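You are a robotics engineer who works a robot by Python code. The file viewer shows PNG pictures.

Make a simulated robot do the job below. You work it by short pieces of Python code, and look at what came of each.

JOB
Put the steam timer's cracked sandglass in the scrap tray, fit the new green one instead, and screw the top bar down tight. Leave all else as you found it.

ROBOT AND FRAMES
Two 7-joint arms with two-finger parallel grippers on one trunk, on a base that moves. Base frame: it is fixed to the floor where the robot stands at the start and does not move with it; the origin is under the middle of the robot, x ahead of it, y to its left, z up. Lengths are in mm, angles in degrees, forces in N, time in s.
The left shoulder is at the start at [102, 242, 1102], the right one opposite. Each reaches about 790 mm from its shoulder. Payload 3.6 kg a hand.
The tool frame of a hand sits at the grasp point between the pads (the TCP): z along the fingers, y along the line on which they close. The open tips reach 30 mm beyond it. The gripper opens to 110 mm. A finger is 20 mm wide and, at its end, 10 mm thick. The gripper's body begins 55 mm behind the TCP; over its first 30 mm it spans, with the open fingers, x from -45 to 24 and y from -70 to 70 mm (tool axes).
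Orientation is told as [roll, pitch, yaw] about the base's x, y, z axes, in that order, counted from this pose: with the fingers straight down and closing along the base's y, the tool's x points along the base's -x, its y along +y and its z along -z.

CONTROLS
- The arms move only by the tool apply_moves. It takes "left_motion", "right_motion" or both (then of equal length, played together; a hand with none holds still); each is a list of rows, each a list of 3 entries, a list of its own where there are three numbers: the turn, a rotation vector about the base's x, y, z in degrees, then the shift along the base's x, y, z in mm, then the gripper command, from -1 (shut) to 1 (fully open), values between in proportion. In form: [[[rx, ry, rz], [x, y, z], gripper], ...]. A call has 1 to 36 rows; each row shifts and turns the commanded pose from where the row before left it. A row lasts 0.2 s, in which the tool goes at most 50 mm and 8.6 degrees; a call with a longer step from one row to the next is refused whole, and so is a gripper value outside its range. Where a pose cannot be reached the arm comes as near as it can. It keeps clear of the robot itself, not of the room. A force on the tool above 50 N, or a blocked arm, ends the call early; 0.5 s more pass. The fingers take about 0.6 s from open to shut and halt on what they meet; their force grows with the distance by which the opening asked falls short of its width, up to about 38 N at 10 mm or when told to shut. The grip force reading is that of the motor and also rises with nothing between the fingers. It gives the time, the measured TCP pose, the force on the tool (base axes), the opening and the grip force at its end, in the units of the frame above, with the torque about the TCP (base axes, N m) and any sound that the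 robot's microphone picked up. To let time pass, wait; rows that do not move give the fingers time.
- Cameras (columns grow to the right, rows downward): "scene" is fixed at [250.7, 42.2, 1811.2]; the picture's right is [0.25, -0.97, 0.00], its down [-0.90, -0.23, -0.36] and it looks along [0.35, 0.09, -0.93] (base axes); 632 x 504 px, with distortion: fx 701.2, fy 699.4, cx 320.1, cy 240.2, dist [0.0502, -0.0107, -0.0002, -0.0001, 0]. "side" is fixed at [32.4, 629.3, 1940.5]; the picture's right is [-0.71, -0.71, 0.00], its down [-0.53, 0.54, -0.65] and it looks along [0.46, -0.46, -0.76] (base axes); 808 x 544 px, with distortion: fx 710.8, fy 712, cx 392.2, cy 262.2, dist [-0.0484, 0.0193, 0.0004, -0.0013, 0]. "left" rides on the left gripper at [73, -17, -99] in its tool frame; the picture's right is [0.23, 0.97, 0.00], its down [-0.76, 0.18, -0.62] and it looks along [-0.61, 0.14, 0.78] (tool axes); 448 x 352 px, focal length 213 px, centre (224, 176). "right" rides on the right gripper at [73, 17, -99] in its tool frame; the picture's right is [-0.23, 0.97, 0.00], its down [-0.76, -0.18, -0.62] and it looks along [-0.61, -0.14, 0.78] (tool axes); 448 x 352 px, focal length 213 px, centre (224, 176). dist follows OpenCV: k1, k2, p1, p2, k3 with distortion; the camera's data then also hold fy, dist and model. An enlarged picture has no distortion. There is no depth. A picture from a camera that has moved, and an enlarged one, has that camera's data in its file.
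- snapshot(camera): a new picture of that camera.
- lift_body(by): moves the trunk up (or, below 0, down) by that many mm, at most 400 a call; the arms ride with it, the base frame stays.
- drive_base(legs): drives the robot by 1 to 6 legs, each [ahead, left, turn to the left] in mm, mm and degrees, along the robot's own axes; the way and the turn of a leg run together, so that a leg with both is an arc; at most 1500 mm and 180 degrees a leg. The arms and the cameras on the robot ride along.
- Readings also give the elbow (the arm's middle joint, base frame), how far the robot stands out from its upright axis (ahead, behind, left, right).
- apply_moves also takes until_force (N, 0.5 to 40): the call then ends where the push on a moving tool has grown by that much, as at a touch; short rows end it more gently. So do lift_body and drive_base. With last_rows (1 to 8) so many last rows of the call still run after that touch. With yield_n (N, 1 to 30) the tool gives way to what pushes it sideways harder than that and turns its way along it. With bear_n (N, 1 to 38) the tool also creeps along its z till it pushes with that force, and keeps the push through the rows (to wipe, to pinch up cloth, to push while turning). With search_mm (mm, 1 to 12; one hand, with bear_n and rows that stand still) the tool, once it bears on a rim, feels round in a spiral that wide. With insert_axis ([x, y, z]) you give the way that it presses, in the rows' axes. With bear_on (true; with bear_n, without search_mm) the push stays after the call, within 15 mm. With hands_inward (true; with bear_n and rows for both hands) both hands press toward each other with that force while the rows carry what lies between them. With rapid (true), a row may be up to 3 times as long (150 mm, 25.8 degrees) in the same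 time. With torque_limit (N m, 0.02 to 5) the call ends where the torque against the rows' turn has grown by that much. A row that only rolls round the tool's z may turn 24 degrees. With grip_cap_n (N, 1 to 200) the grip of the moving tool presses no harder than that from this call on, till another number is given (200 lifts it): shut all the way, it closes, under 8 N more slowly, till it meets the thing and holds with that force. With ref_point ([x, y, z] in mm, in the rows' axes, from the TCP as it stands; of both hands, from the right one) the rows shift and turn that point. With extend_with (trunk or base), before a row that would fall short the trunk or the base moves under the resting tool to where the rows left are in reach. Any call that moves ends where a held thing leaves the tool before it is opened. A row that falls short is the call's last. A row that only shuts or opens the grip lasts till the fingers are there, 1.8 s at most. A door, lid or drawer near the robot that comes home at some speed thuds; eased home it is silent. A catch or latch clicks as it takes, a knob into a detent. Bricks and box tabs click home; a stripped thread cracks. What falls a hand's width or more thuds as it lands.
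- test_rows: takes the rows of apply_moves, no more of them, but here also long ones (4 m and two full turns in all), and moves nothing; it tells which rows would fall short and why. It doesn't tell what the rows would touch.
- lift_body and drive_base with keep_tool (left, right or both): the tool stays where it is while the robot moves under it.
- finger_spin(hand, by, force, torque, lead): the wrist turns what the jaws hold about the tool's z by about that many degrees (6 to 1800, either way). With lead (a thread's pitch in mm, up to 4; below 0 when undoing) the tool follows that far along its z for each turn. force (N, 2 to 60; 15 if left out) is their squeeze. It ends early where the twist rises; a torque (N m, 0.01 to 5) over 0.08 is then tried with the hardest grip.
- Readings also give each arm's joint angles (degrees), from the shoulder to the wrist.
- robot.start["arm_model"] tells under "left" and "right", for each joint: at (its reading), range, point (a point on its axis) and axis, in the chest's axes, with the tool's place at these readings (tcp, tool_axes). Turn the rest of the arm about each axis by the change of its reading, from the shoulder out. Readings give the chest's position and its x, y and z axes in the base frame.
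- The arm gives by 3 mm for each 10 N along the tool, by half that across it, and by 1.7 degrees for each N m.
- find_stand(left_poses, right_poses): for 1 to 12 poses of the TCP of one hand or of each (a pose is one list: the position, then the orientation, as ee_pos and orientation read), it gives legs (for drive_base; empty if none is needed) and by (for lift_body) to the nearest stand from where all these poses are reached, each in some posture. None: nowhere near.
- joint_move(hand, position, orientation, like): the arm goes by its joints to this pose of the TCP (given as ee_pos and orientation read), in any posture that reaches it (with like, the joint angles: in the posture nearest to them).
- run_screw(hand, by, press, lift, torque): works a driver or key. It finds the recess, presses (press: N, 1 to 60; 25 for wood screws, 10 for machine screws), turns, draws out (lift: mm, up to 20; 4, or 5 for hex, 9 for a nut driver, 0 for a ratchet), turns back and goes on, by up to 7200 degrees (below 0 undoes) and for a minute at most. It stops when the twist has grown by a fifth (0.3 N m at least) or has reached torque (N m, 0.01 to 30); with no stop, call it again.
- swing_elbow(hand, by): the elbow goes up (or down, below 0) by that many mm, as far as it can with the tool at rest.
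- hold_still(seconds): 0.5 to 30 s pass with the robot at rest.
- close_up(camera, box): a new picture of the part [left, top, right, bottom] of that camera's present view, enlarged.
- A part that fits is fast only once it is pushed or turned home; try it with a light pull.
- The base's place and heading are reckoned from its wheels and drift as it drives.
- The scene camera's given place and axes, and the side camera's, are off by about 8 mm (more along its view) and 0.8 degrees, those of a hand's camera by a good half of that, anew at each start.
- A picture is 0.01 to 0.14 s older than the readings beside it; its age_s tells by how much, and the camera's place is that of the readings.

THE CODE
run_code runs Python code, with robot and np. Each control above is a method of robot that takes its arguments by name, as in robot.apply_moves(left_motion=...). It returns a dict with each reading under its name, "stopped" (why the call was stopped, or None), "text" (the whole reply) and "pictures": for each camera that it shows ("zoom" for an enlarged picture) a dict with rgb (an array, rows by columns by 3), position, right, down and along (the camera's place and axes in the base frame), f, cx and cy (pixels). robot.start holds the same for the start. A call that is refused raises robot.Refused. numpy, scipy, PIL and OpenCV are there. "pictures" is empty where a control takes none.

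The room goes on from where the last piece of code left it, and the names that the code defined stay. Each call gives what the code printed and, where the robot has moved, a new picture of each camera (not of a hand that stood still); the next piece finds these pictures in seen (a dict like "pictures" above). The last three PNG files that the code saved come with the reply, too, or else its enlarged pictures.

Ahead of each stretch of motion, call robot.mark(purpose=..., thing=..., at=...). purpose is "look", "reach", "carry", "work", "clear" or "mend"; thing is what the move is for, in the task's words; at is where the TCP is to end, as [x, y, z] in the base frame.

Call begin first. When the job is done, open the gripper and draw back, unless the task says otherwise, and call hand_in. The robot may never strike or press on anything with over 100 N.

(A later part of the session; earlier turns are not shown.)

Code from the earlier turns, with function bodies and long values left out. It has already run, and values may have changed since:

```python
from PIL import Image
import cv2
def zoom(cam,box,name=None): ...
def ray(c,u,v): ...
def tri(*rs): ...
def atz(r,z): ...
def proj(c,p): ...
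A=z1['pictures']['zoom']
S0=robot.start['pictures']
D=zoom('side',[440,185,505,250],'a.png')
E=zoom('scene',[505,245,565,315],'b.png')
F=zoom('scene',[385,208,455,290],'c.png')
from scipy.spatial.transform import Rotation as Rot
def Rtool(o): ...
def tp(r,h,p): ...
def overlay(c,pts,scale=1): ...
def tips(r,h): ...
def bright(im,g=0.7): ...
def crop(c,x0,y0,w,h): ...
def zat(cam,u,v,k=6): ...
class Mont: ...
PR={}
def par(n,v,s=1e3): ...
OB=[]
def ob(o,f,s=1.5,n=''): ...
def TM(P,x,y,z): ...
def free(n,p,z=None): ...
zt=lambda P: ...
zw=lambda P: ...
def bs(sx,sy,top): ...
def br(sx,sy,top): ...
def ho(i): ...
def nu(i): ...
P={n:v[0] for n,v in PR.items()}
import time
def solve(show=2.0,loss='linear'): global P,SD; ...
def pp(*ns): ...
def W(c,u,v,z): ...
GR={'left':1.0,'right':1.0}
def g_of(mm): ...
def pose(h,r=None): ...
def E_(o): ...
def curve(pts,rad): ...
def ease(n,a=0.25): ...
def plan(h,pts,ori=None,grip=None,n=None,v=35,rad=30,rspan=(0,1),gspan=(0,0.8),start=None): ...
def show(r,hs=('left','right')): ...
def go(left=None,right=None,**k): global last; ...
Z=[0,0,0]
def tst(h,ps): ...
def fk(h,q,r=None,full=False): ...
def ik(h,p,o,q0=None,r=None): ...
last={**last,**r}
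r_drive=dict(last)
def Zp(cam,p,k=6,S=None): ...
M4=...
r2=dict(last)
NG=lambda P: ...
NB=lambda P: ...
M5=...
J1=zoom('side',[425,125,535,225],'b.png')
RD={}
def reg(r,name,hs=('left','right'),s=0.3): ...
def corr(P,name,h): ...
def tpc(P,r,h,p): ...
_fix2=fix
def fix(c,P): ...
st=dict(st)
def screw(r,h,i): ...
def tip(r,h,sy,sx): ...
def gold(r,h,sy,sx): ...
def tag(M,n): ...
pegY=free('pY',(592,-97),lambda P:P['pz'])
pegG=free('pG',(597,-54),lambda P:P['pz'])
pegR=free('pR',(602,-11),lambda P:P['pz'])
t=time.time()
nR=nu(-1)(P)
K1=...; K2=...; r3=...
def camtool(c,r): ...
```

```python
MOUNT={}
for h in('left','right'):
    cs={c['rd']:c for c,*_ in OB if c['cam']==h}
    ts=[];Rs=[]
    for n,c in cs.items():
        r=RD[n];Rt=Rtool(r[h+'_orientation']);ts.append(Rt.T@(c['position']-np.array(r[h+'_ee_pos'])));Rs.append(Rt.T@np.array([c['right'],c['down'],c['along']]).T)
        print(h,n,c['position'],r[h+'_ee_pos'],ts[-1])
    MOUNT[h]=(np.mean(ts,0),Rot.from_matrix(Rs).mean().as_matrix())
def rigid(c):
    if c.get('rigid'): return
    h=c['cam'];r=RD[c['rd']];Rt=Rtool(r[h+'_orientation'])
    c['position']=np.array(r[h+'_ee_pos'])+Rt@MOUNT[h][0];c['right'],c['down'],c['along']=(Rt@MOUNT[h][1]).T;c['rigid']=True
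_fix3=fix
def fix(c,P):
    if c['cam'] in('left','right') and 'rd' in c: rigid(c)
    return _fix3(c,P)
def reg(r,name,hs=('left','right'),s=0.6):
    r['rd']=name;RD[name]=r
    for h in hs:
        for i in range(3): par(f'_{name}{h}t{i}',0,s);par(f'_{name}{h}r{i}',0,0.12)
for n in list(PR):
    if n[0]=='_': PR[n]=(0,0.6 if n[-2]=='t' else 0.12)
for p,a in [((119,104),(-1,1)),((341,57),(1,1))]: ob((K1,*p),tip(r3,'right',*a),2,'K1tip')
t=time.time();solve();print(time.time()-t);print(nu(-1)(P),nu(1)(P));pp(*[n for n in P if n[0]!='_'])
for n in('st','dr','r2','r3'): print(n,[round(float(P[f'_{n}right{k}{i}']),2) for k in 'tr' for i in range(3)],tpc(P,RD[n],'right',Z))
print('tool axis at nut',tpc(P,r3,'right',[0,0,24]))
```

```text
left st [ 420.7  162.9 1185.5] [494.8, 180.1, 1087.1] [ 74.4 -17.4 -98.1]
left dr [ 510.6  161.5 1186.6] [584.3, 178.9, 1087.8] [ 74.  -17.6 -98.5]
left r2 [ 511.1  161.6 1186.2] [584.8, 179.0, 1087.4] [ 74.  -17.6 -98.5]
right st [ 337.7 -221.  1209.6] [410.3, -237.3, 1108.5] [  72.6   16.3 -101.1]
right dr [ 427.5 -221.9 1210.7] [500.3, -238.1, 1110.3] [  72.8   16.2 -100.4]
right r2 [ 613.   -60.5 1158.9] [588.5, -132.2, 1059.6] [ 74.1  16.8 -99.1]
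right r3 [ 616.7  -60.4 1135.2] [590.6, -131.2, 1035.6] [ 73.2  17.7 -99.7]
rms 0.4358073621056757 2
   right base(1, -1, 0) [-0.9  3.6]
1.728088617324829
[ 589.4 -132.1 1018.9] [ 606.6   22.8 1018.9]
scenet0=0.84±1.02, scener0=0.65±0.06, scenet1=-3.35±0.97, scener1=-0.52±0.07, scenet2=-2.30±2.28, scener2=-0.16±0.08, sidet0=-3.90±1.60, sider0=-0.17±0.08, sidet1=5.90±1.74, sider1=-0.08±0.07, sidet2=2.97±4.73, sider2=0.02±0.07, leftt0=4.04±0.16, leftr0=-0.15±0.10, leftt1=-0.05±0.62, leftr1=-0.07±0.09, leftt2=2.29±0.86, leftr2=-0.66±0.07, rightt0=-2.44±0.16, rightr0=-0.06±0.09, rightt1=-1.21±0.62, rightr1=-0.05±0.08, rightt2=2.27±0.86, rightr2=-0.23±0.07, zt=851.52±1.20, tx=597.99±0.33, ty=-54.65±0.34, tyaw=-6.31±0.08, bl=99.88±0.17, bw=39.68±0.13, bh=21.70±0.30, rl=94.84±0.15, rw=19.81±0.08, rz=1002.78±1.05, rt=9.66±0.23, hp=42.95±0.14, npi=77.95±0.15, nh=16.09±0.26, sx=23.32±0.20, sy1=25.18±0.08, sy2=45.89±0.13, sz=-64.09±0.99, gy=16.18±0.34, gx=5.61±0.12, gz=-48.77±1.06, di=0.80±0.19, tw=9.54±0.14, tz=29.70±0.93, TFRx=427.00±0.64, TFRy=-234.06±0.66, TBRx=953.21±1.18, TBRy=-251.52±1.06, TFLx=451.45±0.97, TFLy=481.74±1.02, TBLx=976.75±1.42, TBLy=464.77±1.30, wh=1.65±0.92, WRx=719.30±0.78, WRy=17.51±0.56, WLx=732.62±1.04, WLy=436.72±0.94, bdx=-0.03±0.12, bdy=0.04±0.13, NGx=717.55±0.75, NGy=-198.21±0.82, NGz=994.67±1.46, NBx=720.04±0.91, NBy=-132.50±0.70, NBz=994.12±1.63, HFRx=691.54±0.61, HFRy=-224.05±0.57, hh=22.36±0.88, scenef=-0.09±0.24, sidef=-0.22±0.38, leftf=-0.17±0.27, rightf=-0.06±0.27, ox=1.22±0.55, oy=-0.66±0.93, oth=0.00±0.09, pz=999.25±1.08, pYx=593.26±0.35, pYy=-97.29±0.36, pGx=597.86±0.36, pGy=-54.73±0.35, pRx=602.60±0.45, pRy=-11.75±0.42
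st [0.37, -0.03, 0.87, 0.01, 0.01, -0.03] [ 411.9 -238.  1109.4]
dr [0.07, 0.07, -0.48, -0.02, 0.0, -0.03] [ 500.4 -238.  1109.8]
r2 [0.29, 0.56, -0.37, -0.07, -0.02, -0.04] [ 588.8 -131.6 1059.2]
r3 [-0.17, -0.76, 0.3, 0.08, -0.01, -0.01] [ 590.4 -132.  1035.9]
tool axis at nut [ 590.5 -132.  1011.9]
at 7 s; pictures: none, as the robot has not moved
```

```python
def brief(r,h):
    print('\n'.join(l for l in r['text'].split('\n') if not l.startswith(('chest','robot x','stands','trunk',{'left':'right','right':'left','both':'@'}[h]))))
def go(left=None,right=None,**k):
    global last
    a={}
    if left: a['left_motion']=left
    if right: a['right_motion']=right
    r=robot.apply_moves(**a,**k)
    if left: GR['left']=left[-1][2]
    if right: GR['right']=right[-1][2]
    last={**last,**r};last.pop('rd',None);brief(r,'both' if left and right else 'left' if left else 'right');return r
def spin(h,**k):
    global last
    r=robot.finger_spin(hand=h,**k);last={**last,**r};last.pop('rd',None);brief(r,h);return r
go(right=[[Z,[-1.0,-0.1,-0.4],g_of(36)],[Z,Z,-1],[Z,Z,-1],[Z,Z,-1]],grip_cap_n=15)
if np.linalg.norm(last['right_contact_force'])<6:
    robot.mark(purpose='work',thing='right thumb nut of the top bar',at=[589.4,-132.1,1043])
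    spin('right',by=-180,force=15,torque=0.6,lead=-1.5)
K3=zoom('right',[160,110,288,210],'a.png');K3.update(cam='right')
K4=zoom('side',[430,160,520,230],'b.png');K4['cam']='side'
```

```text
clock: 8.7
right_ee_pos: [588.7, -133.0, 1034.4]
right_orientation: [0.0, -0.1, -96.8]
right_contact_force: [1.2, -0.2, 0.2]
right_mean force: [0.69, 0.5, 0.13]
right_torque: [0.01, 0.02, -0.06]
right_opening: 24.5
right_grasp_force: 13.4
right_joint angles: [113.5, 32.3, -80.2, 100.3, -125.6, 129.9, -60.2]
right_elbow: [466.7, -385.2, 1152.7]
right joints allow a turn about the tool's z of: [250.0, -120.0]
clock: 18.5
right_ee_pos: [588.2, -131.8, 1037.5]
right_orientation: [0.1, -0.4, -96.5]
right_contact_force: [0.0, 0.4, -0.1]
right_mean force: [0.04, -0.67, -1.79]
right_torque: [-0.03, 0.01, -0.02]
right_opening: 38.9
right_grasp_force: 0.0
right_joint angles: [119.4, 32.6, -87.6, 100.1, -116.9, 122.1, -56.7]
right_elbow: [460.2, -386.9, 1177.8]
fingers rolled: -180.0
strokes: 3
at 19 s; pictures: scene, side, a.png, b.png
```

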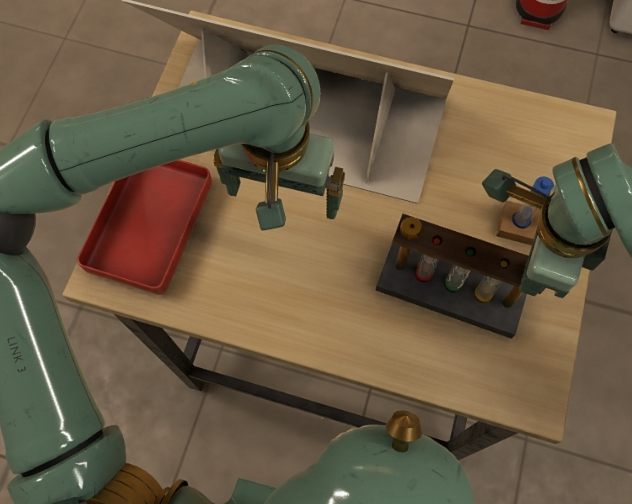

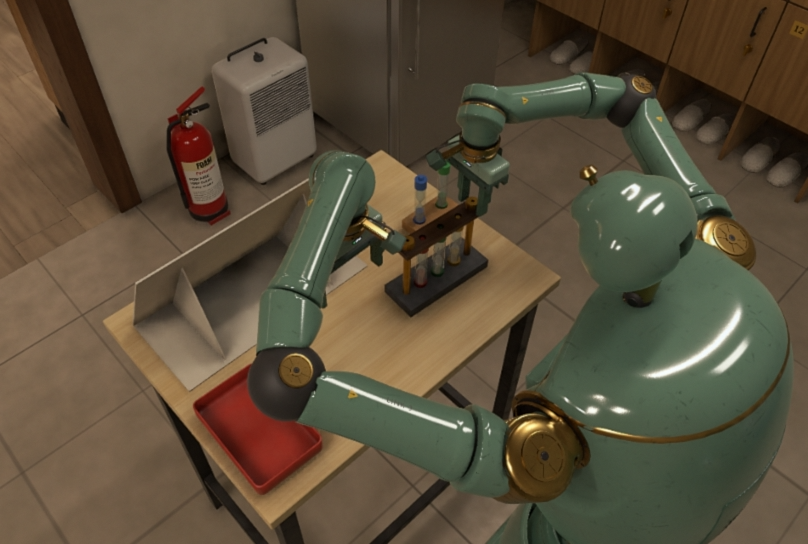

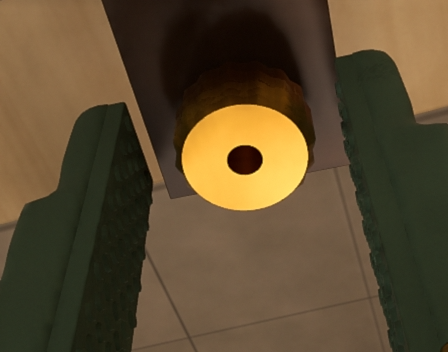

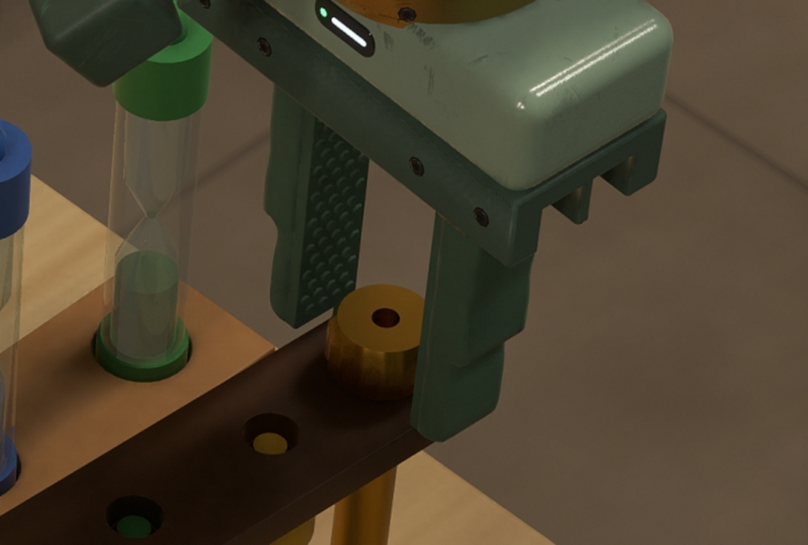

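```python
def shift(a,b,box):
    x0,y0,x1,y1=box
    ga=cv2.cvtColor(np.ascontiguousarray(a['rgb']),cv2.COLOR_RGB2GRAY).astype(np.float32);gb=cv2.cvtColor(np.ascontiguousarray(b['rgb']),cv2.COLOR_RGB2GRAY).astype(np.float32)
    T=ga[y0:y1,x0:x1];m=40;X0,Y0=max(x0-m,0),max(y0-m,0)
    res=cv2.matchTemplate(gb[Y0:y1+m,X0:x1+m],T,cv2.TM_CCOEFF_NORMED);_,sc,_,l=cv2.minMaxLoc(res)
    w=np.array([[1,0,X0+l[0]],[0,1,Y0+l[1]]],np.float32)
    try: sc,w=cv2.findTransformECC(T,gb,w,cv2.MOTION_TRANSLATION,(3,100,1e-6),None,3)
    except Exception as e: pass
    return round(float(w[0,2]-x0),2),round(float(w[1,2]-y0),2),round(sc,3)
print('nut',shift(K2,K4,(362,302,408,338)),'hole',shift(K2,K4,(235,405,305,465)),'holder',shift(K2,K4,(90,320,200,390)))
c=fix(K2,P);print('px per mm up',np.round(proj(c,nu(-1)(P)+[0,0,1])-proj(c,nu(-1)(P)),2).tolist())
def toolcam(c):
    h=c['cam'];d=dict(c);d.pop('rd',None);d['position']=MOUNT[h][0];d['right'],d['down'],d['along']=MOUNT[h][1].T
    return _fix2(d,P)
def intool(c,u,v,z): return atz(ray(toolcam(c),u,v),z)
print(intool(K1,234.5,162.5,17),intool(K3,245,159.5,17),intool(K3,245,159.5,17.7))
```

```text
nut (0.58, -1.47, 0.996) hole (0.45, 0.09, 0.997) holder (-0.01, -0.01, 1.0)
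px per mm up [0.36, -3.03]
[-0.4 -1.  17. ] [-0.2  1.  17. ] [-0.6  0.9 17.7]
at 19 s; pictures: none, as the robot has not moved
```

```python
r=spin('right',by=-1800,force=15,torque=0.6,lead=-1.0)
K5=zoom('right',[160,110,288,210],'a.png');K5.update(cam='right')
K6=zoom('side',[430,160,520,230],'b.png');K6['cam']='side'
print('nut',shift(K2,K6,(362,302,408,338)),'hole',shift(K2,K6,(235,405,305,465)))
```

```text
clock: 72.7
right_ee_pos: [588.5, -133.3, 1045.0]
right_orientation: [0.5, -0.1, 3.3]
right_contact_force: [0.3, -0.1, -1.1]
right_torque: [-0.02, 0.03, 0.02]
right_opening: 24.8
right_grasp_force: 15.3
right_joint angles: [133.1, 31.7, -104.4, 99.7, -98.6, 106.2, -152.7]
right_elbow: [443.0, -382.9, 1231.3]
fingers rolled: -1360.0
strokes: 9
stopped: it has come off its thread and is still held
nut (22.24, -24.64, 0.427) hole (3.26, 0.29, 0.782)
at 73 s; pictures: scene, right, side, a.png, b.png
```

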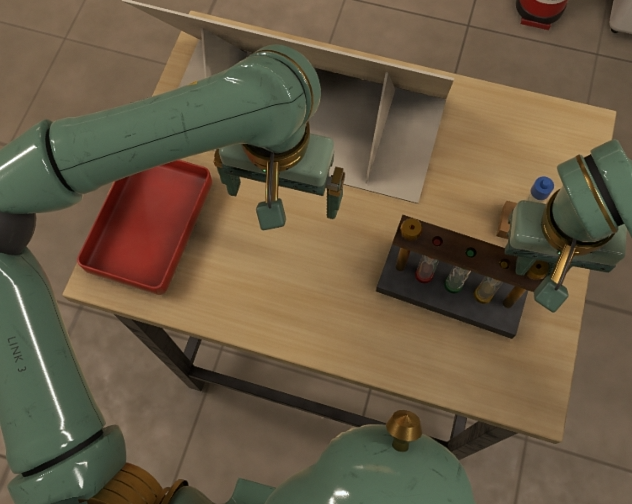

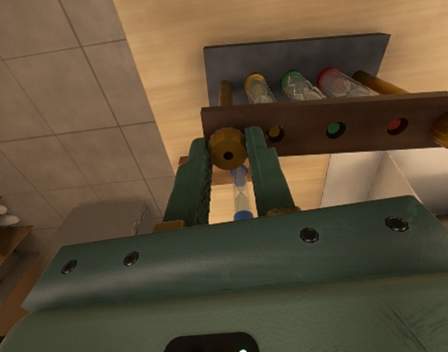

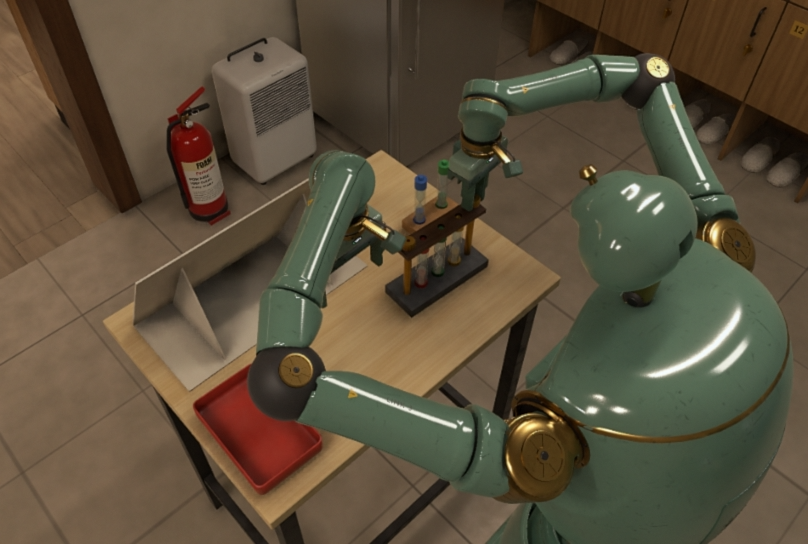

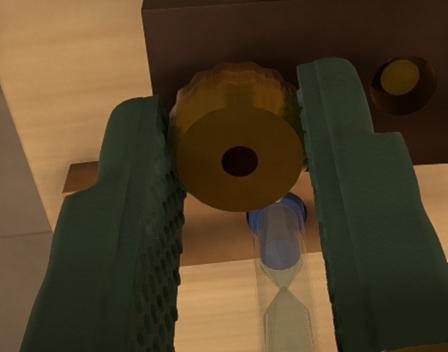

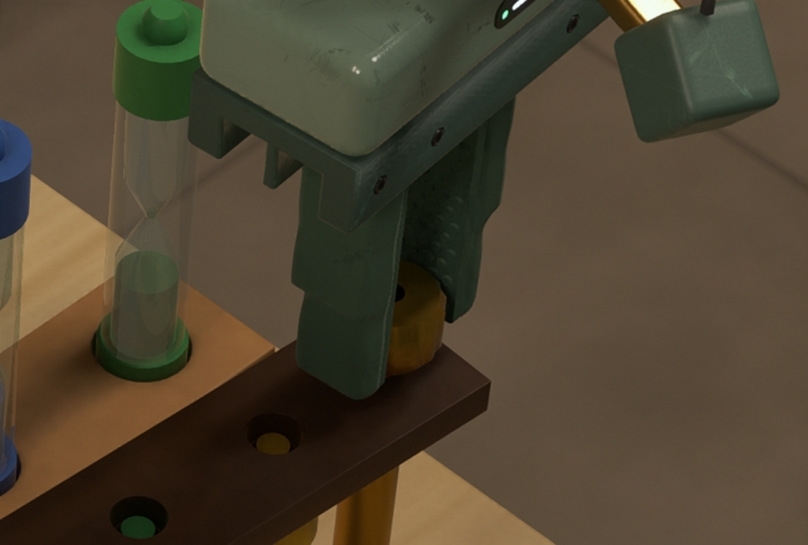

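```python
r_offR=dict(last);print('nut in tool',intool(K5,240,161,17))
GR['right']=-1
robot.mark(purpose='carry',thing='right thumb nut, to the table',at=[480,-188,884.5])
rows=plan('right',[[588.5,-133.3,1068],[505,-178,1045],[480,-188,960],[480,-188,891]],[0,0,-96.4],rad=[14,50,50],rspan=(0.08,0.9))
print(len(rows),robot.test_rows(right_motion=rows)['text'])
r=go(right=rows)
if not r['stopped']:
    r=go(right=[[Z,[0,0,-1.2],-1]]*8,until_force=2.5)
K7=zoom('right',[160,110,288,210],'a.png');K7.update(cam='right')
```

```text
nut in tool [-0.3  0.1 17. ]
19 every row is in reach
clock: 77.0
right_ee_pos: [477.8, -187.0, 889.6]
right_orientation: [0.1, 0.0, -96.3]
right_contact_force: [-0.1, 0.0, -0.6]
right_torque: [0.02, 0.02, 0.04]
right_opening: 24.8
right_grasp_force: 14.6
right_joint angles: [114.5, 50.2, -106.6, 133.2, -118.9, 94.8, -30.2]
right_elbow: [410.5, -463.7, 1135.1]
right joints allow a turn about the tool's z of: [240.0, -150.0]
clock: 79.2
right_ee_pos: [479.8, -187.3, 881.4]
right_orientation: [0.0, 0.1, -96.3]
right_contact_force: [-0.4, 0.5, 1.6]
right_torque: [0.0, 0.01, 0.0]
right_opening: 24.8
right_grasp_force: 14.4
right_joint angles: [113.4, 50.1, -107.2, 133.1, -120.0, 94.0, -29.7]
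right_elbow: [411.8, -463.2, 1127.9]
right joints allow a turn about the tool's z of: [230.0, -150.0]
stopped in row 8 (right hand): the force on the tool changed by as much as was asked; the commanded pose now lies on the row's line, as far along as the tool got
at 79 s; pictures: scene, right, side, a.png
```

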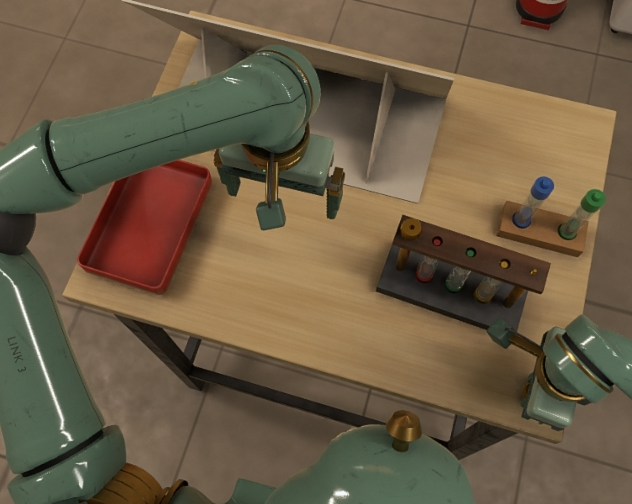

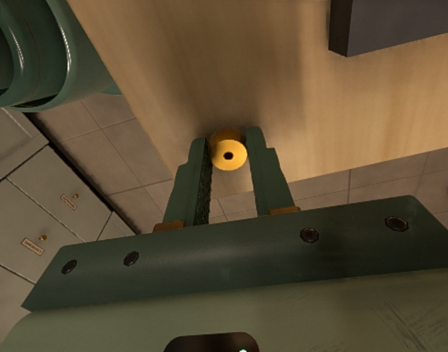

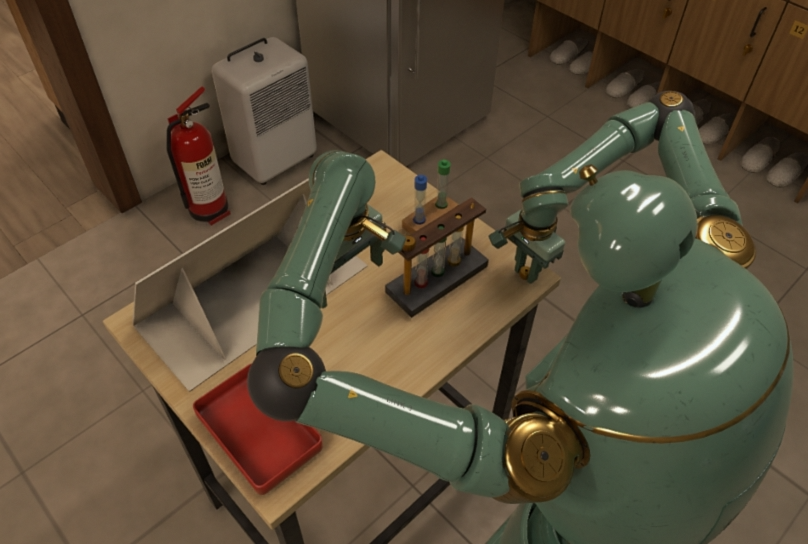

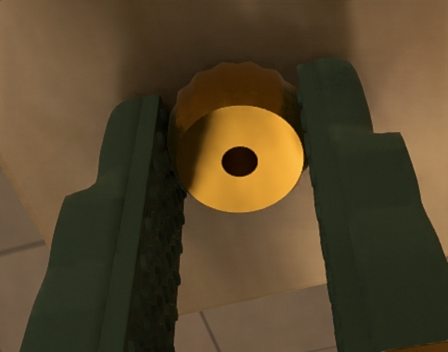

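```python
r_setR=dict(last);reg(r_setR,'setR',['right']);K7['rd']='setR'
K8=zoom('right',[300,0,412,88],'c.png');K8.update(cam='right',rd='setR')
robot.mark(purpose='clear',thing='right thumb nut',at=[480,-187.5,965])
go(right=[[Z,Z,g_of(38)],[Z,Z,g_of(38)]]+[[Z,[0,0,d],g_of(w)] for d,w in((4,40),(12,44),(20,48),(24,52),(17,54),(7,54))])
robot.mark(purpose='reach',thing='left thumb nut of the top bar',at=[606,22.5,1035])
rows=plan('left',[[606,22.5,1080],[606,22.5,1054]],[0,0,-96.4],g_of(42),rad=24,rspan=(0,.92))
print(len(rows),robot.test_rows(left_motion=rows)['text'])
go(left=rows)
r4=dict(last);reg(r4,'r4')
M6=Mont([Zp('left',nu(1)(P)),Zp('left',br(1,1,1)(P)),Zp('left',br(-1,1,1)(P)),Zp('left',ho(1)(P)),
         Zp('left',bs(-1,1,1)(P)),Zp('left',bs(1,1,1)(P)),Zp('scene',bs(-1,1,1)(P)),Zp('scene',bs(-1,-1,1)(P)),
         Zp('side',bs(-1,1,1)(P)),Zp('side',bs(-1,-1,1)(P)),Zp('scene',nu(-1)(P)-[0,0,12]),Zp('right',[480,-187.5,866])],'a.png');tag(M6,'r4')
```

```text
clock: 81.6
right_ee_pos: [480.2, -187.6, 966.6]
right_orientation: [-0.5, 0.1, -96.3]
right_contact_force: [0.1, -0.1, 0.4]
right_torque: [0.0, -0.05, -0.01]
right_opening: 54.9
right_grasp_force: 0.0
right_joint angles: [123.6, 50.8, -100.2, 131.7, -108.7, 103.6, -36.8]
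right_elbow: [402.0, -466.7, 1175.4]
right joints allow a turn about the tool's z of: [240.0, -140.0]
16 every row is in reach
clock: 85.9
left_ee_pos: [605.3, 22.2, 1053.4]
left_orientation: [-0.1, -0.3, -96.4]
left_contact_force: [0.6, 0.2, 0.0]
left_torque: [0.0, 0.01, -0.02]
left_opening: 41.9
left_grasp_force: 0.2
left_joint angles: [112.2, 11.7, -75.0, 82.9, 148.7, -137.0, 28.8]
left_elbow: [503.0, 279.5, 1155.8]
left joints allow a turn about the tool's z of: [220.0, -180.0]
at 86 s; pictures: scene, right, left, side, c.png, a.png
```

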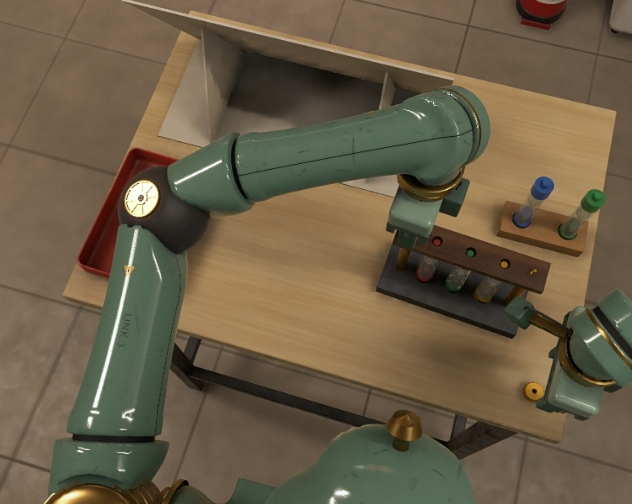

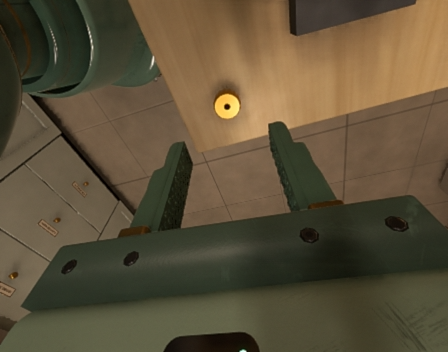

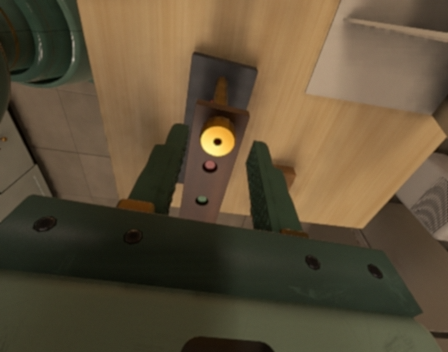

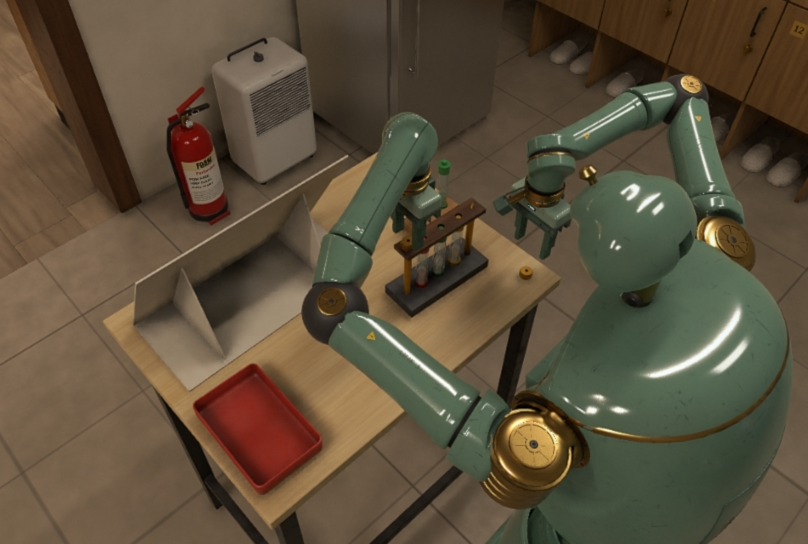

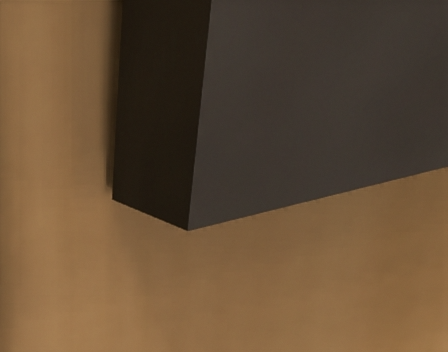

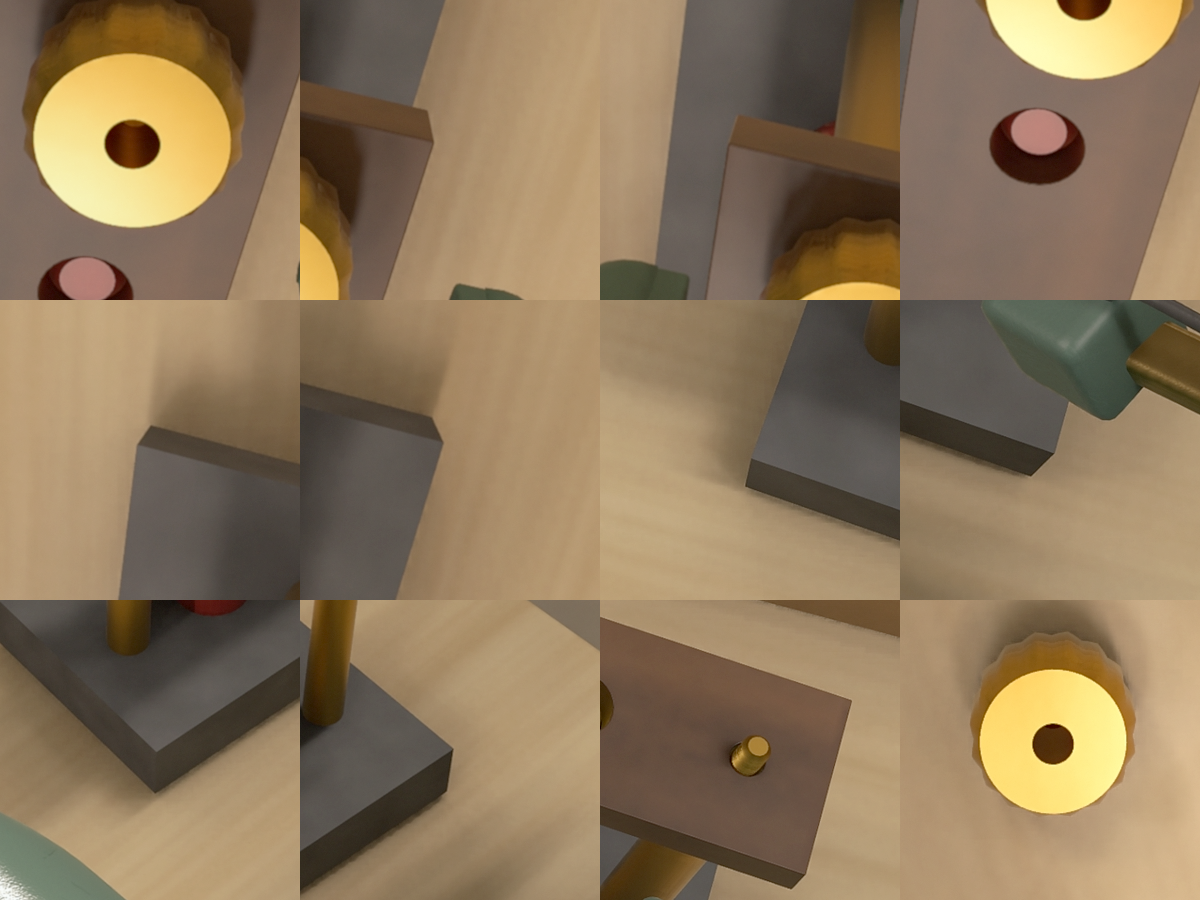

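```python
def ep(e,f):
    if 'tx'+e not in PR:
        for n in('tx','ty','tyaw'): par(n+e,P[n]);P[n+e]=P[n]
    def g(Q):
        Q2=dict(Q);Q2.update(tx=Q['tx'+e],ty=Q['ty'+e],tyaw=Q['tyaw'+e]);return f(Q2)
    return g
par('sh',8)
def stud(i): return lambda P:TM(P,0,i*P['npi'],P['rz']+P['sh'])
for p,f in [((132.5,144.5),nu(1)),((434,142),br(1,1,1)),((428,110),br(1,1,0)),((728,145),br(-1,1,1)),((737,115),br(-1,1,0)),((1037,146.5),ho(1)),((137,445),bs(-1,1,1)),((151,425),bs(-1,1,0)),((443,442),bs(1,1,1)),((432,417),bs(1,1,0)),((751,459),bs(-1,1,1)),((745,487),bs(-1,1,0)),((1054,453),bs(-1,-1,1)),((1031,476),bs(-1,-1,0)),((156,751),bs(-1,1,1)),((156,793),bs(-1,1,0)),((453,749),bs(-1,-1,1)),((447,791),bs(-1,-1,0)),((851,701),br(1,-1,1)),((805,874),br(-1,-1,1)),((758,747),stud(-1))]: ob(M6(*p),ep('B',f),1.5,'M6%s'%(p,))
ob((K8,188,230),ep('B',bs(-1,-1,1)),1.5,'K8');ob((K8,113,199),ep('B',bs(-1,-1,0)),1.5,'K8')
nutRt=free('nRt',(480,-187.5),lambda P:P['zt']+P['nh'])
ob((K7,240,161.5),nutRt,1.2,'K7');ob(M6(1053,744),nutRt,1.5,'M6nut')
t=time.time();solve();print(time.time()-t);pp('zt','rz','nh','sh','tz','txB','tyB','tyawB','nRtx','nRty','bh','rt','npi')
nL=ep('B',nu(1))(P);print(nL,'hand',tpc(P,r4,'left',Z),tpc(P,r4,'left',[0,0,24]),[round(float(P[f'_r4left{k}{i}']),2) for k in 'tr' for i in range(3)])
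print(tpc(P,r_setR,'right',Z))
```

```text
rms 0.4277031825106157 2
   right base(1, -1, 0) [-0.9  4. ]
2.613192558288574
zt=851.76±1.14, rz=1002.91±1.03, nh=16.02±0.24, sh=7.70±0.81, tz=29.70±0.93, txB=596.73±0.29, tyB=-55.32±0.30, tyawB=-5.80±0.09, nRtx=480.17±0.44, nRty=-186.00±0.53, bh=21.67±0.24, rt=9.66±0.20, npi=77.98±0.14
[ 604.6   22.3 1018.9] hand [ 605.6   22.6 1053.2] [ 605.5   22.5 1029.2] [0.31, 0.36, -0.21, 0.07, 0.04, -0.01]
[ 479.7 -187.4  881.8]
at 86 s; pictures: none, as the robot has not moved
```

```python
def rel(d,n,g0,g1=None,rv=Z):
    u=ease(n);g1=g0 if g1 is None else g1
    return [[(np.array(rv,float)*(u[i+1]-u[i])).tolist(),(np.array(d,float)*(u[i+1]-u[i])).tolist(),float(g0+(g1-g0)*u[i+1])] for i in range(n)]
go(left=rel([-0.9,-0.2,-18.2],3,g_of(37),rv=[0.05,0.2,0]))
r5=dict(last);reg(r5,'r5',['left'])
L1=zoom('left',[160,90,288,190],'a.png');L1.update(cam='left',rd='r5')
L2=zoom('side',[370,195,460,265],'b.png');L2['cam']='side'
L3=zoom('scene',[505,365,565,420],'c.png');L3['cam']='scene'
```

```text
clock: 86.9
left_ee_pos: [603.5, 21.1, 1035.1]
left_orientation: [-0.2, -0.3, -96.4]
left_contact_force: [0.7, 0.3, 0.0]
left_torque: [0.02, 0.0, 0.03]
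left_opening: 37.0
left_grasp_force: 0.1
left_joint angles: [109.7, 12.0, -75.0, 84.6, 145.7, -135.5, 28.6]
left_elbow: [501.1, 279.5, 1142.8]
left joints allow a turn about the tool's z of: [220.0, -180.0]
at 87 s; pictures: scene, left, side, a.png, b.png, c.png
```

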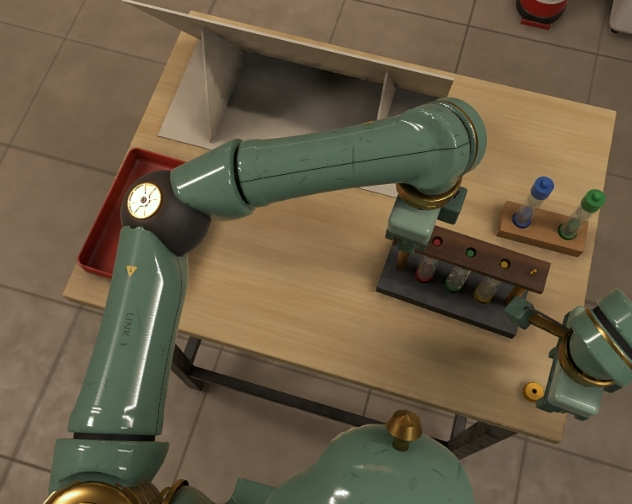

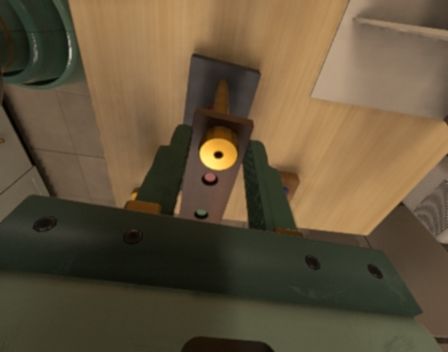

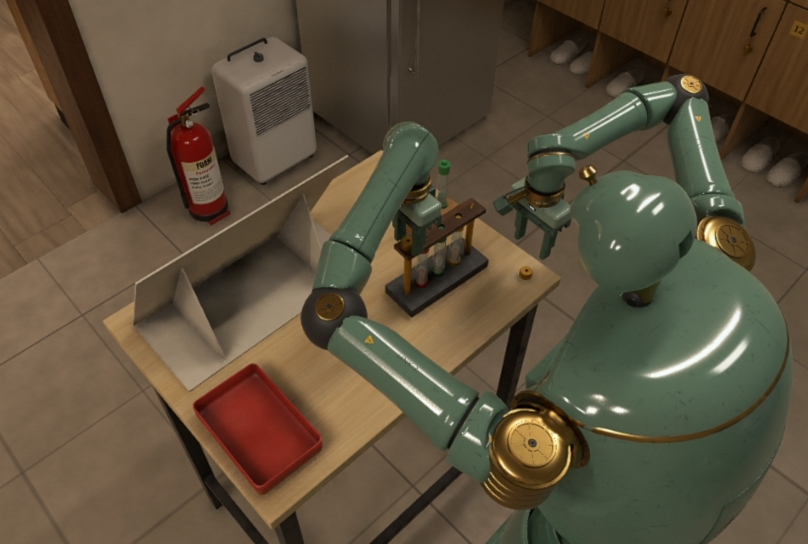

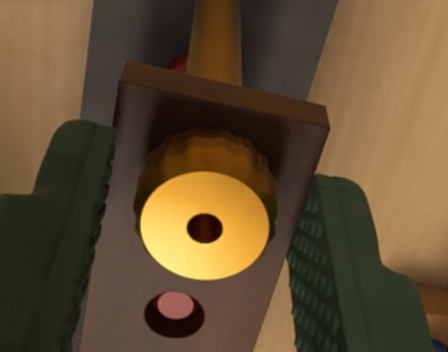

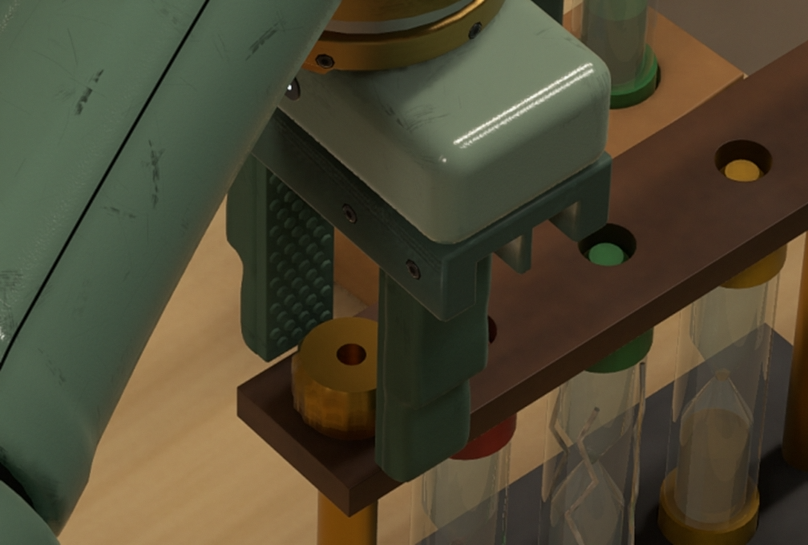

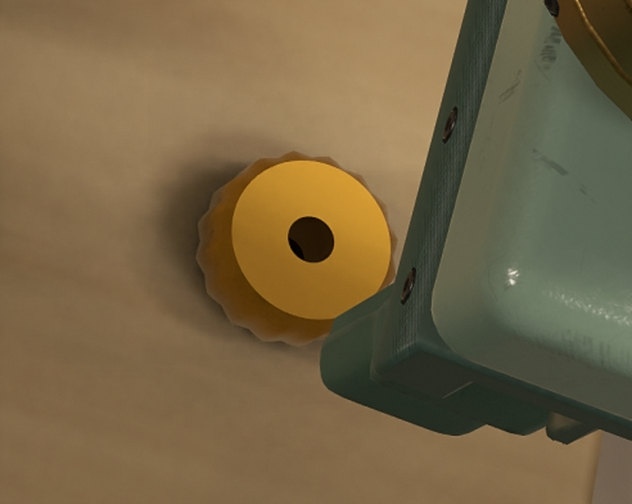

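```python
for c,p,f in [(L1,(205,228.5),ep('B',nu(1))),(L1,(329,127),ep('B',br(1,1,1))),(L1,(120,81),ep('B',br(-1,1,1))),(L1,(174.5,316),ep('B',ho(1))),(L2,(349,213),screw(r5,'left',-1)),(L2,(414,269),screw(r5,'left',-2)),(L2,(351.5,354),ep('B',nu(1))),(L2,(269,362),tip(r5,'left',1,1)),(L2,(237,387),ep('B',br(1,1,1))),(L2,(350,517),ep('B',br(-1,1,0))),(L2,(743,160),ep('B',ho(-1))),(L1,(114,127),tip(r5,'left',-1,1)),(L1,(316,174),tip(r5,'left',1,1)),(L3,(311,239.5),nutRt),(L3,(450,125),screw(r4,'right',-1)),(L3,(408,286),screw(r4,'right',-2))]:
    ob((c,*p),f,1.5,'L%s'%(p,))
solve();pp('zt','rz','nh','sh','tz','txB','tyB','tyawB','nRtx','nRty')
nL=ep('B',nu(1))(P);print(nL,'hand',tpc(P,r5,'left',Z),tpc(P,r5,'left',[0,0,24]),[round(float(P[f'_r5left{k}{i}']),2) for k in 'tr' for i in range(3)])
print(tpc(P,r_setR,'right',Z))
```

```text
rms 0.43516883548614166 2
   right base(1, -1, 0) [-0.9  3.7]
zt=851.36±1.08, rz=1002.89±1.01, nh=15.92±0.22, sh=7.55±0.79, tz=29.73±0.93, txB=596.72±0.25, tyB=-55.34±0.28, tyawB=-5.77±0.08, nRtx=479.53±0.33, nRty=-186.65±0.38
[ 604.6   22.2 1018.8] hand [ 604.4   21.4 1035.2] [ 604.4   21.3 1011.2] [0.95, 0.28, 0.12, 0.03, 0.0, -0.01]
[ 479.4 -187.3  882.2]
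at 87 s; pictures: none, as the robot has not moved
```

```python
go(left=[[Z,[0.2,0.8,0],g_of(33)],[Z,Z,-1],[Z,Z,-1]],grip_cap_n=15)
if np.linalg.norm(last['left_contact_force'])<6:
    robot.mark(purpose='work',thing='left thumb nut of the top bar',at=[604.6,22.2,1044])
    spin('left',by=-1800,force=15,torque=0.6,lead=-1.0)
L4=zoom('left',[160,90,288,190],'a.png');L4.update(cam='left')
L5=zoom('side',[370,195,460,265],'b.png');L5['cam']='side'
```

```text
clock: 88.1
left_ee_pos: [605.2, 22.8, 1035.8]
left_orientation: [-0.2, -0.3, -96.3]
left_contact_force: [1.5, -0.8, 1.6]
left_mean force: [1.45, -1.7, 0.94]
left_torque: [-0.02, 0.04, 0.05]
left_opening: 24.6
left_grasp_force: 13.6
left_joint angles: [109.8, 12.2, -75.0, 84.7, 145.9, -135.5, 28.5]
left_elbow: [499.0, 279.7, 1141.2]
left joints allow a turn about the tool's z of: [220.0, -180.0]
clock: 147.1
left_ee_pos: [602.2, 22.9, 1044.0]
left_orientation: [-0.3, 0.0, 66.0]
left_contact_force: [-0.1, -0.3, -0.9]
left_torque: [0.01, 0.02, -0.01]
left_opening: 24.8
left_grasp_force: 14.8
left_joint angles: [141.8, 8.2, -119.3, 84.5, 158.1, -90.2, 153.4]
left_elbow: [445.7, 261.9, 1286.8]
fingers rolled: -1600.0
strokes: 10
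stopped: it has come off its thread and is still held
at 147 s; pictures: scene, left, side, a.png, b.png
```

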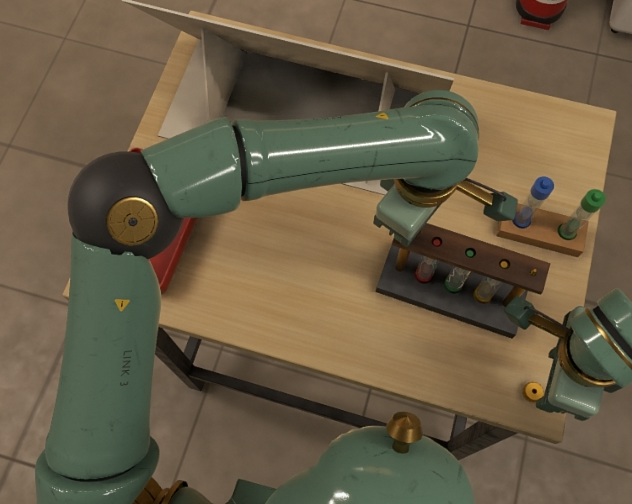

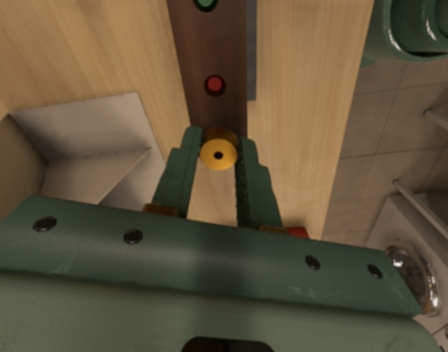

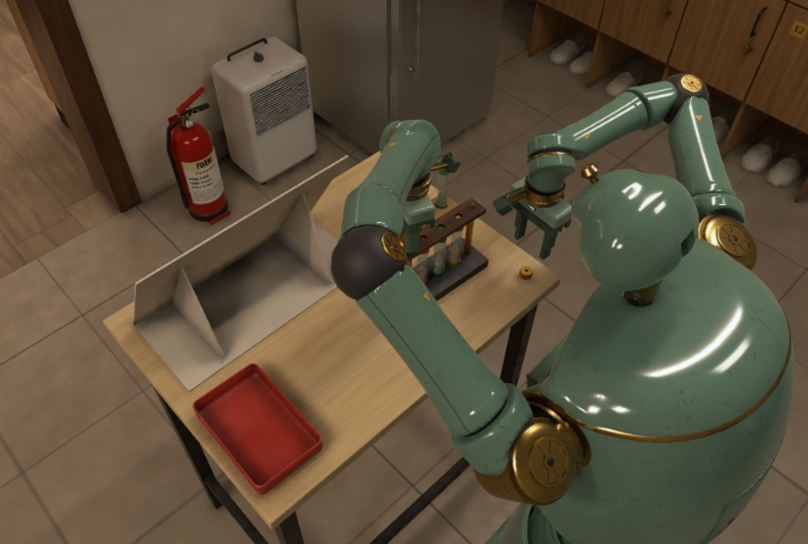

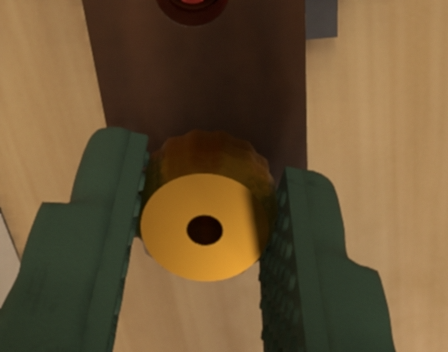

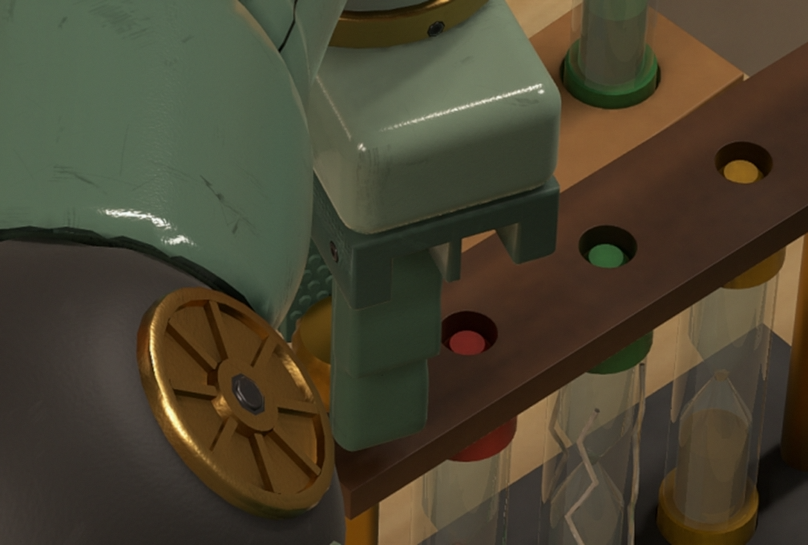

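```python
r_offL=dict(last);print('nut in tool',intool(L4,205,230,16.4),intool(L1,205,228.5,16.4))
GR['left']=-1
robot.mark(purpose='carry',thing='left thumb nut, to the table',at=[570,165,882])
p=np.array(last['left_ee_pos'])
rows=plan('left',[p+[0,0,24],[578,130,1045],[570,165,960],[570,165,888]],[0,0,-6],rad=[14,50,50],rspan=(0.08,0.9))
print(len(rows),robot.test_rows(left_motion=rows)['text'])
r=go(left=rows)
if not r['stopped']:
    r=go(left=[[Z,[0,0,-1.2],-1]]*9,until_force=2.5)
L6=zoom('left',[160,90,288,190],'a.png');L6.update(cam='left')
L7=zat(*Zp('side',[570,165,880]));Image.fromarray(L7['rgb']).save('b.png')
```

```text
nut in tool [ 0.5  0.1 16.4] [ 0.8  0.  16.4]
14 every row is in reach
clock: 150.3
left_ee_pos: [570.6, 166.1, 888.5]
left_orientation: [0.2, -0.1, -6.0]
left_contact_force: [-0.7, -0.4, -0.5]
left_torque: [0.02, -0.01, -0.02]
left_opening: 24.8
left_grasp_force: 14.8
left_joint angles: [115.9, 39.2, -110.1, 111.4, 121.2, -90.0, 90.4]
left_elbow: [445.1, 415.8, 1150.2]
left joints allow a turn about the tool's z of: [300.0, -100.0]
clock: 152.2
left_ee_pos: [573.1, 165.7, 881.9]
left_orientation: [0.2, -0.1, -5.9]
left_contact_force: [0.6, -0.4, -0.7]
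left_torque: [-0.02, 0.0, -0.02]
left_opening: 24.8
left_grasp_force: 14.4
left_joint angles: [115.1, 39.0, -110.2, 111.0, 120.4, -89.4, 90.3]
left_elbow: [447.6, 416.6, 1144.9]
left joints allow a turn about the tool's z of: [300.0, -100.0]
stopped in row 7 (left hand): the force on the tool changed by as much as was asked; the commanded pose now lies on the row's line, as far along as the tool got
at 152 s; pictures: scene, left, side, a.png, b.png
```

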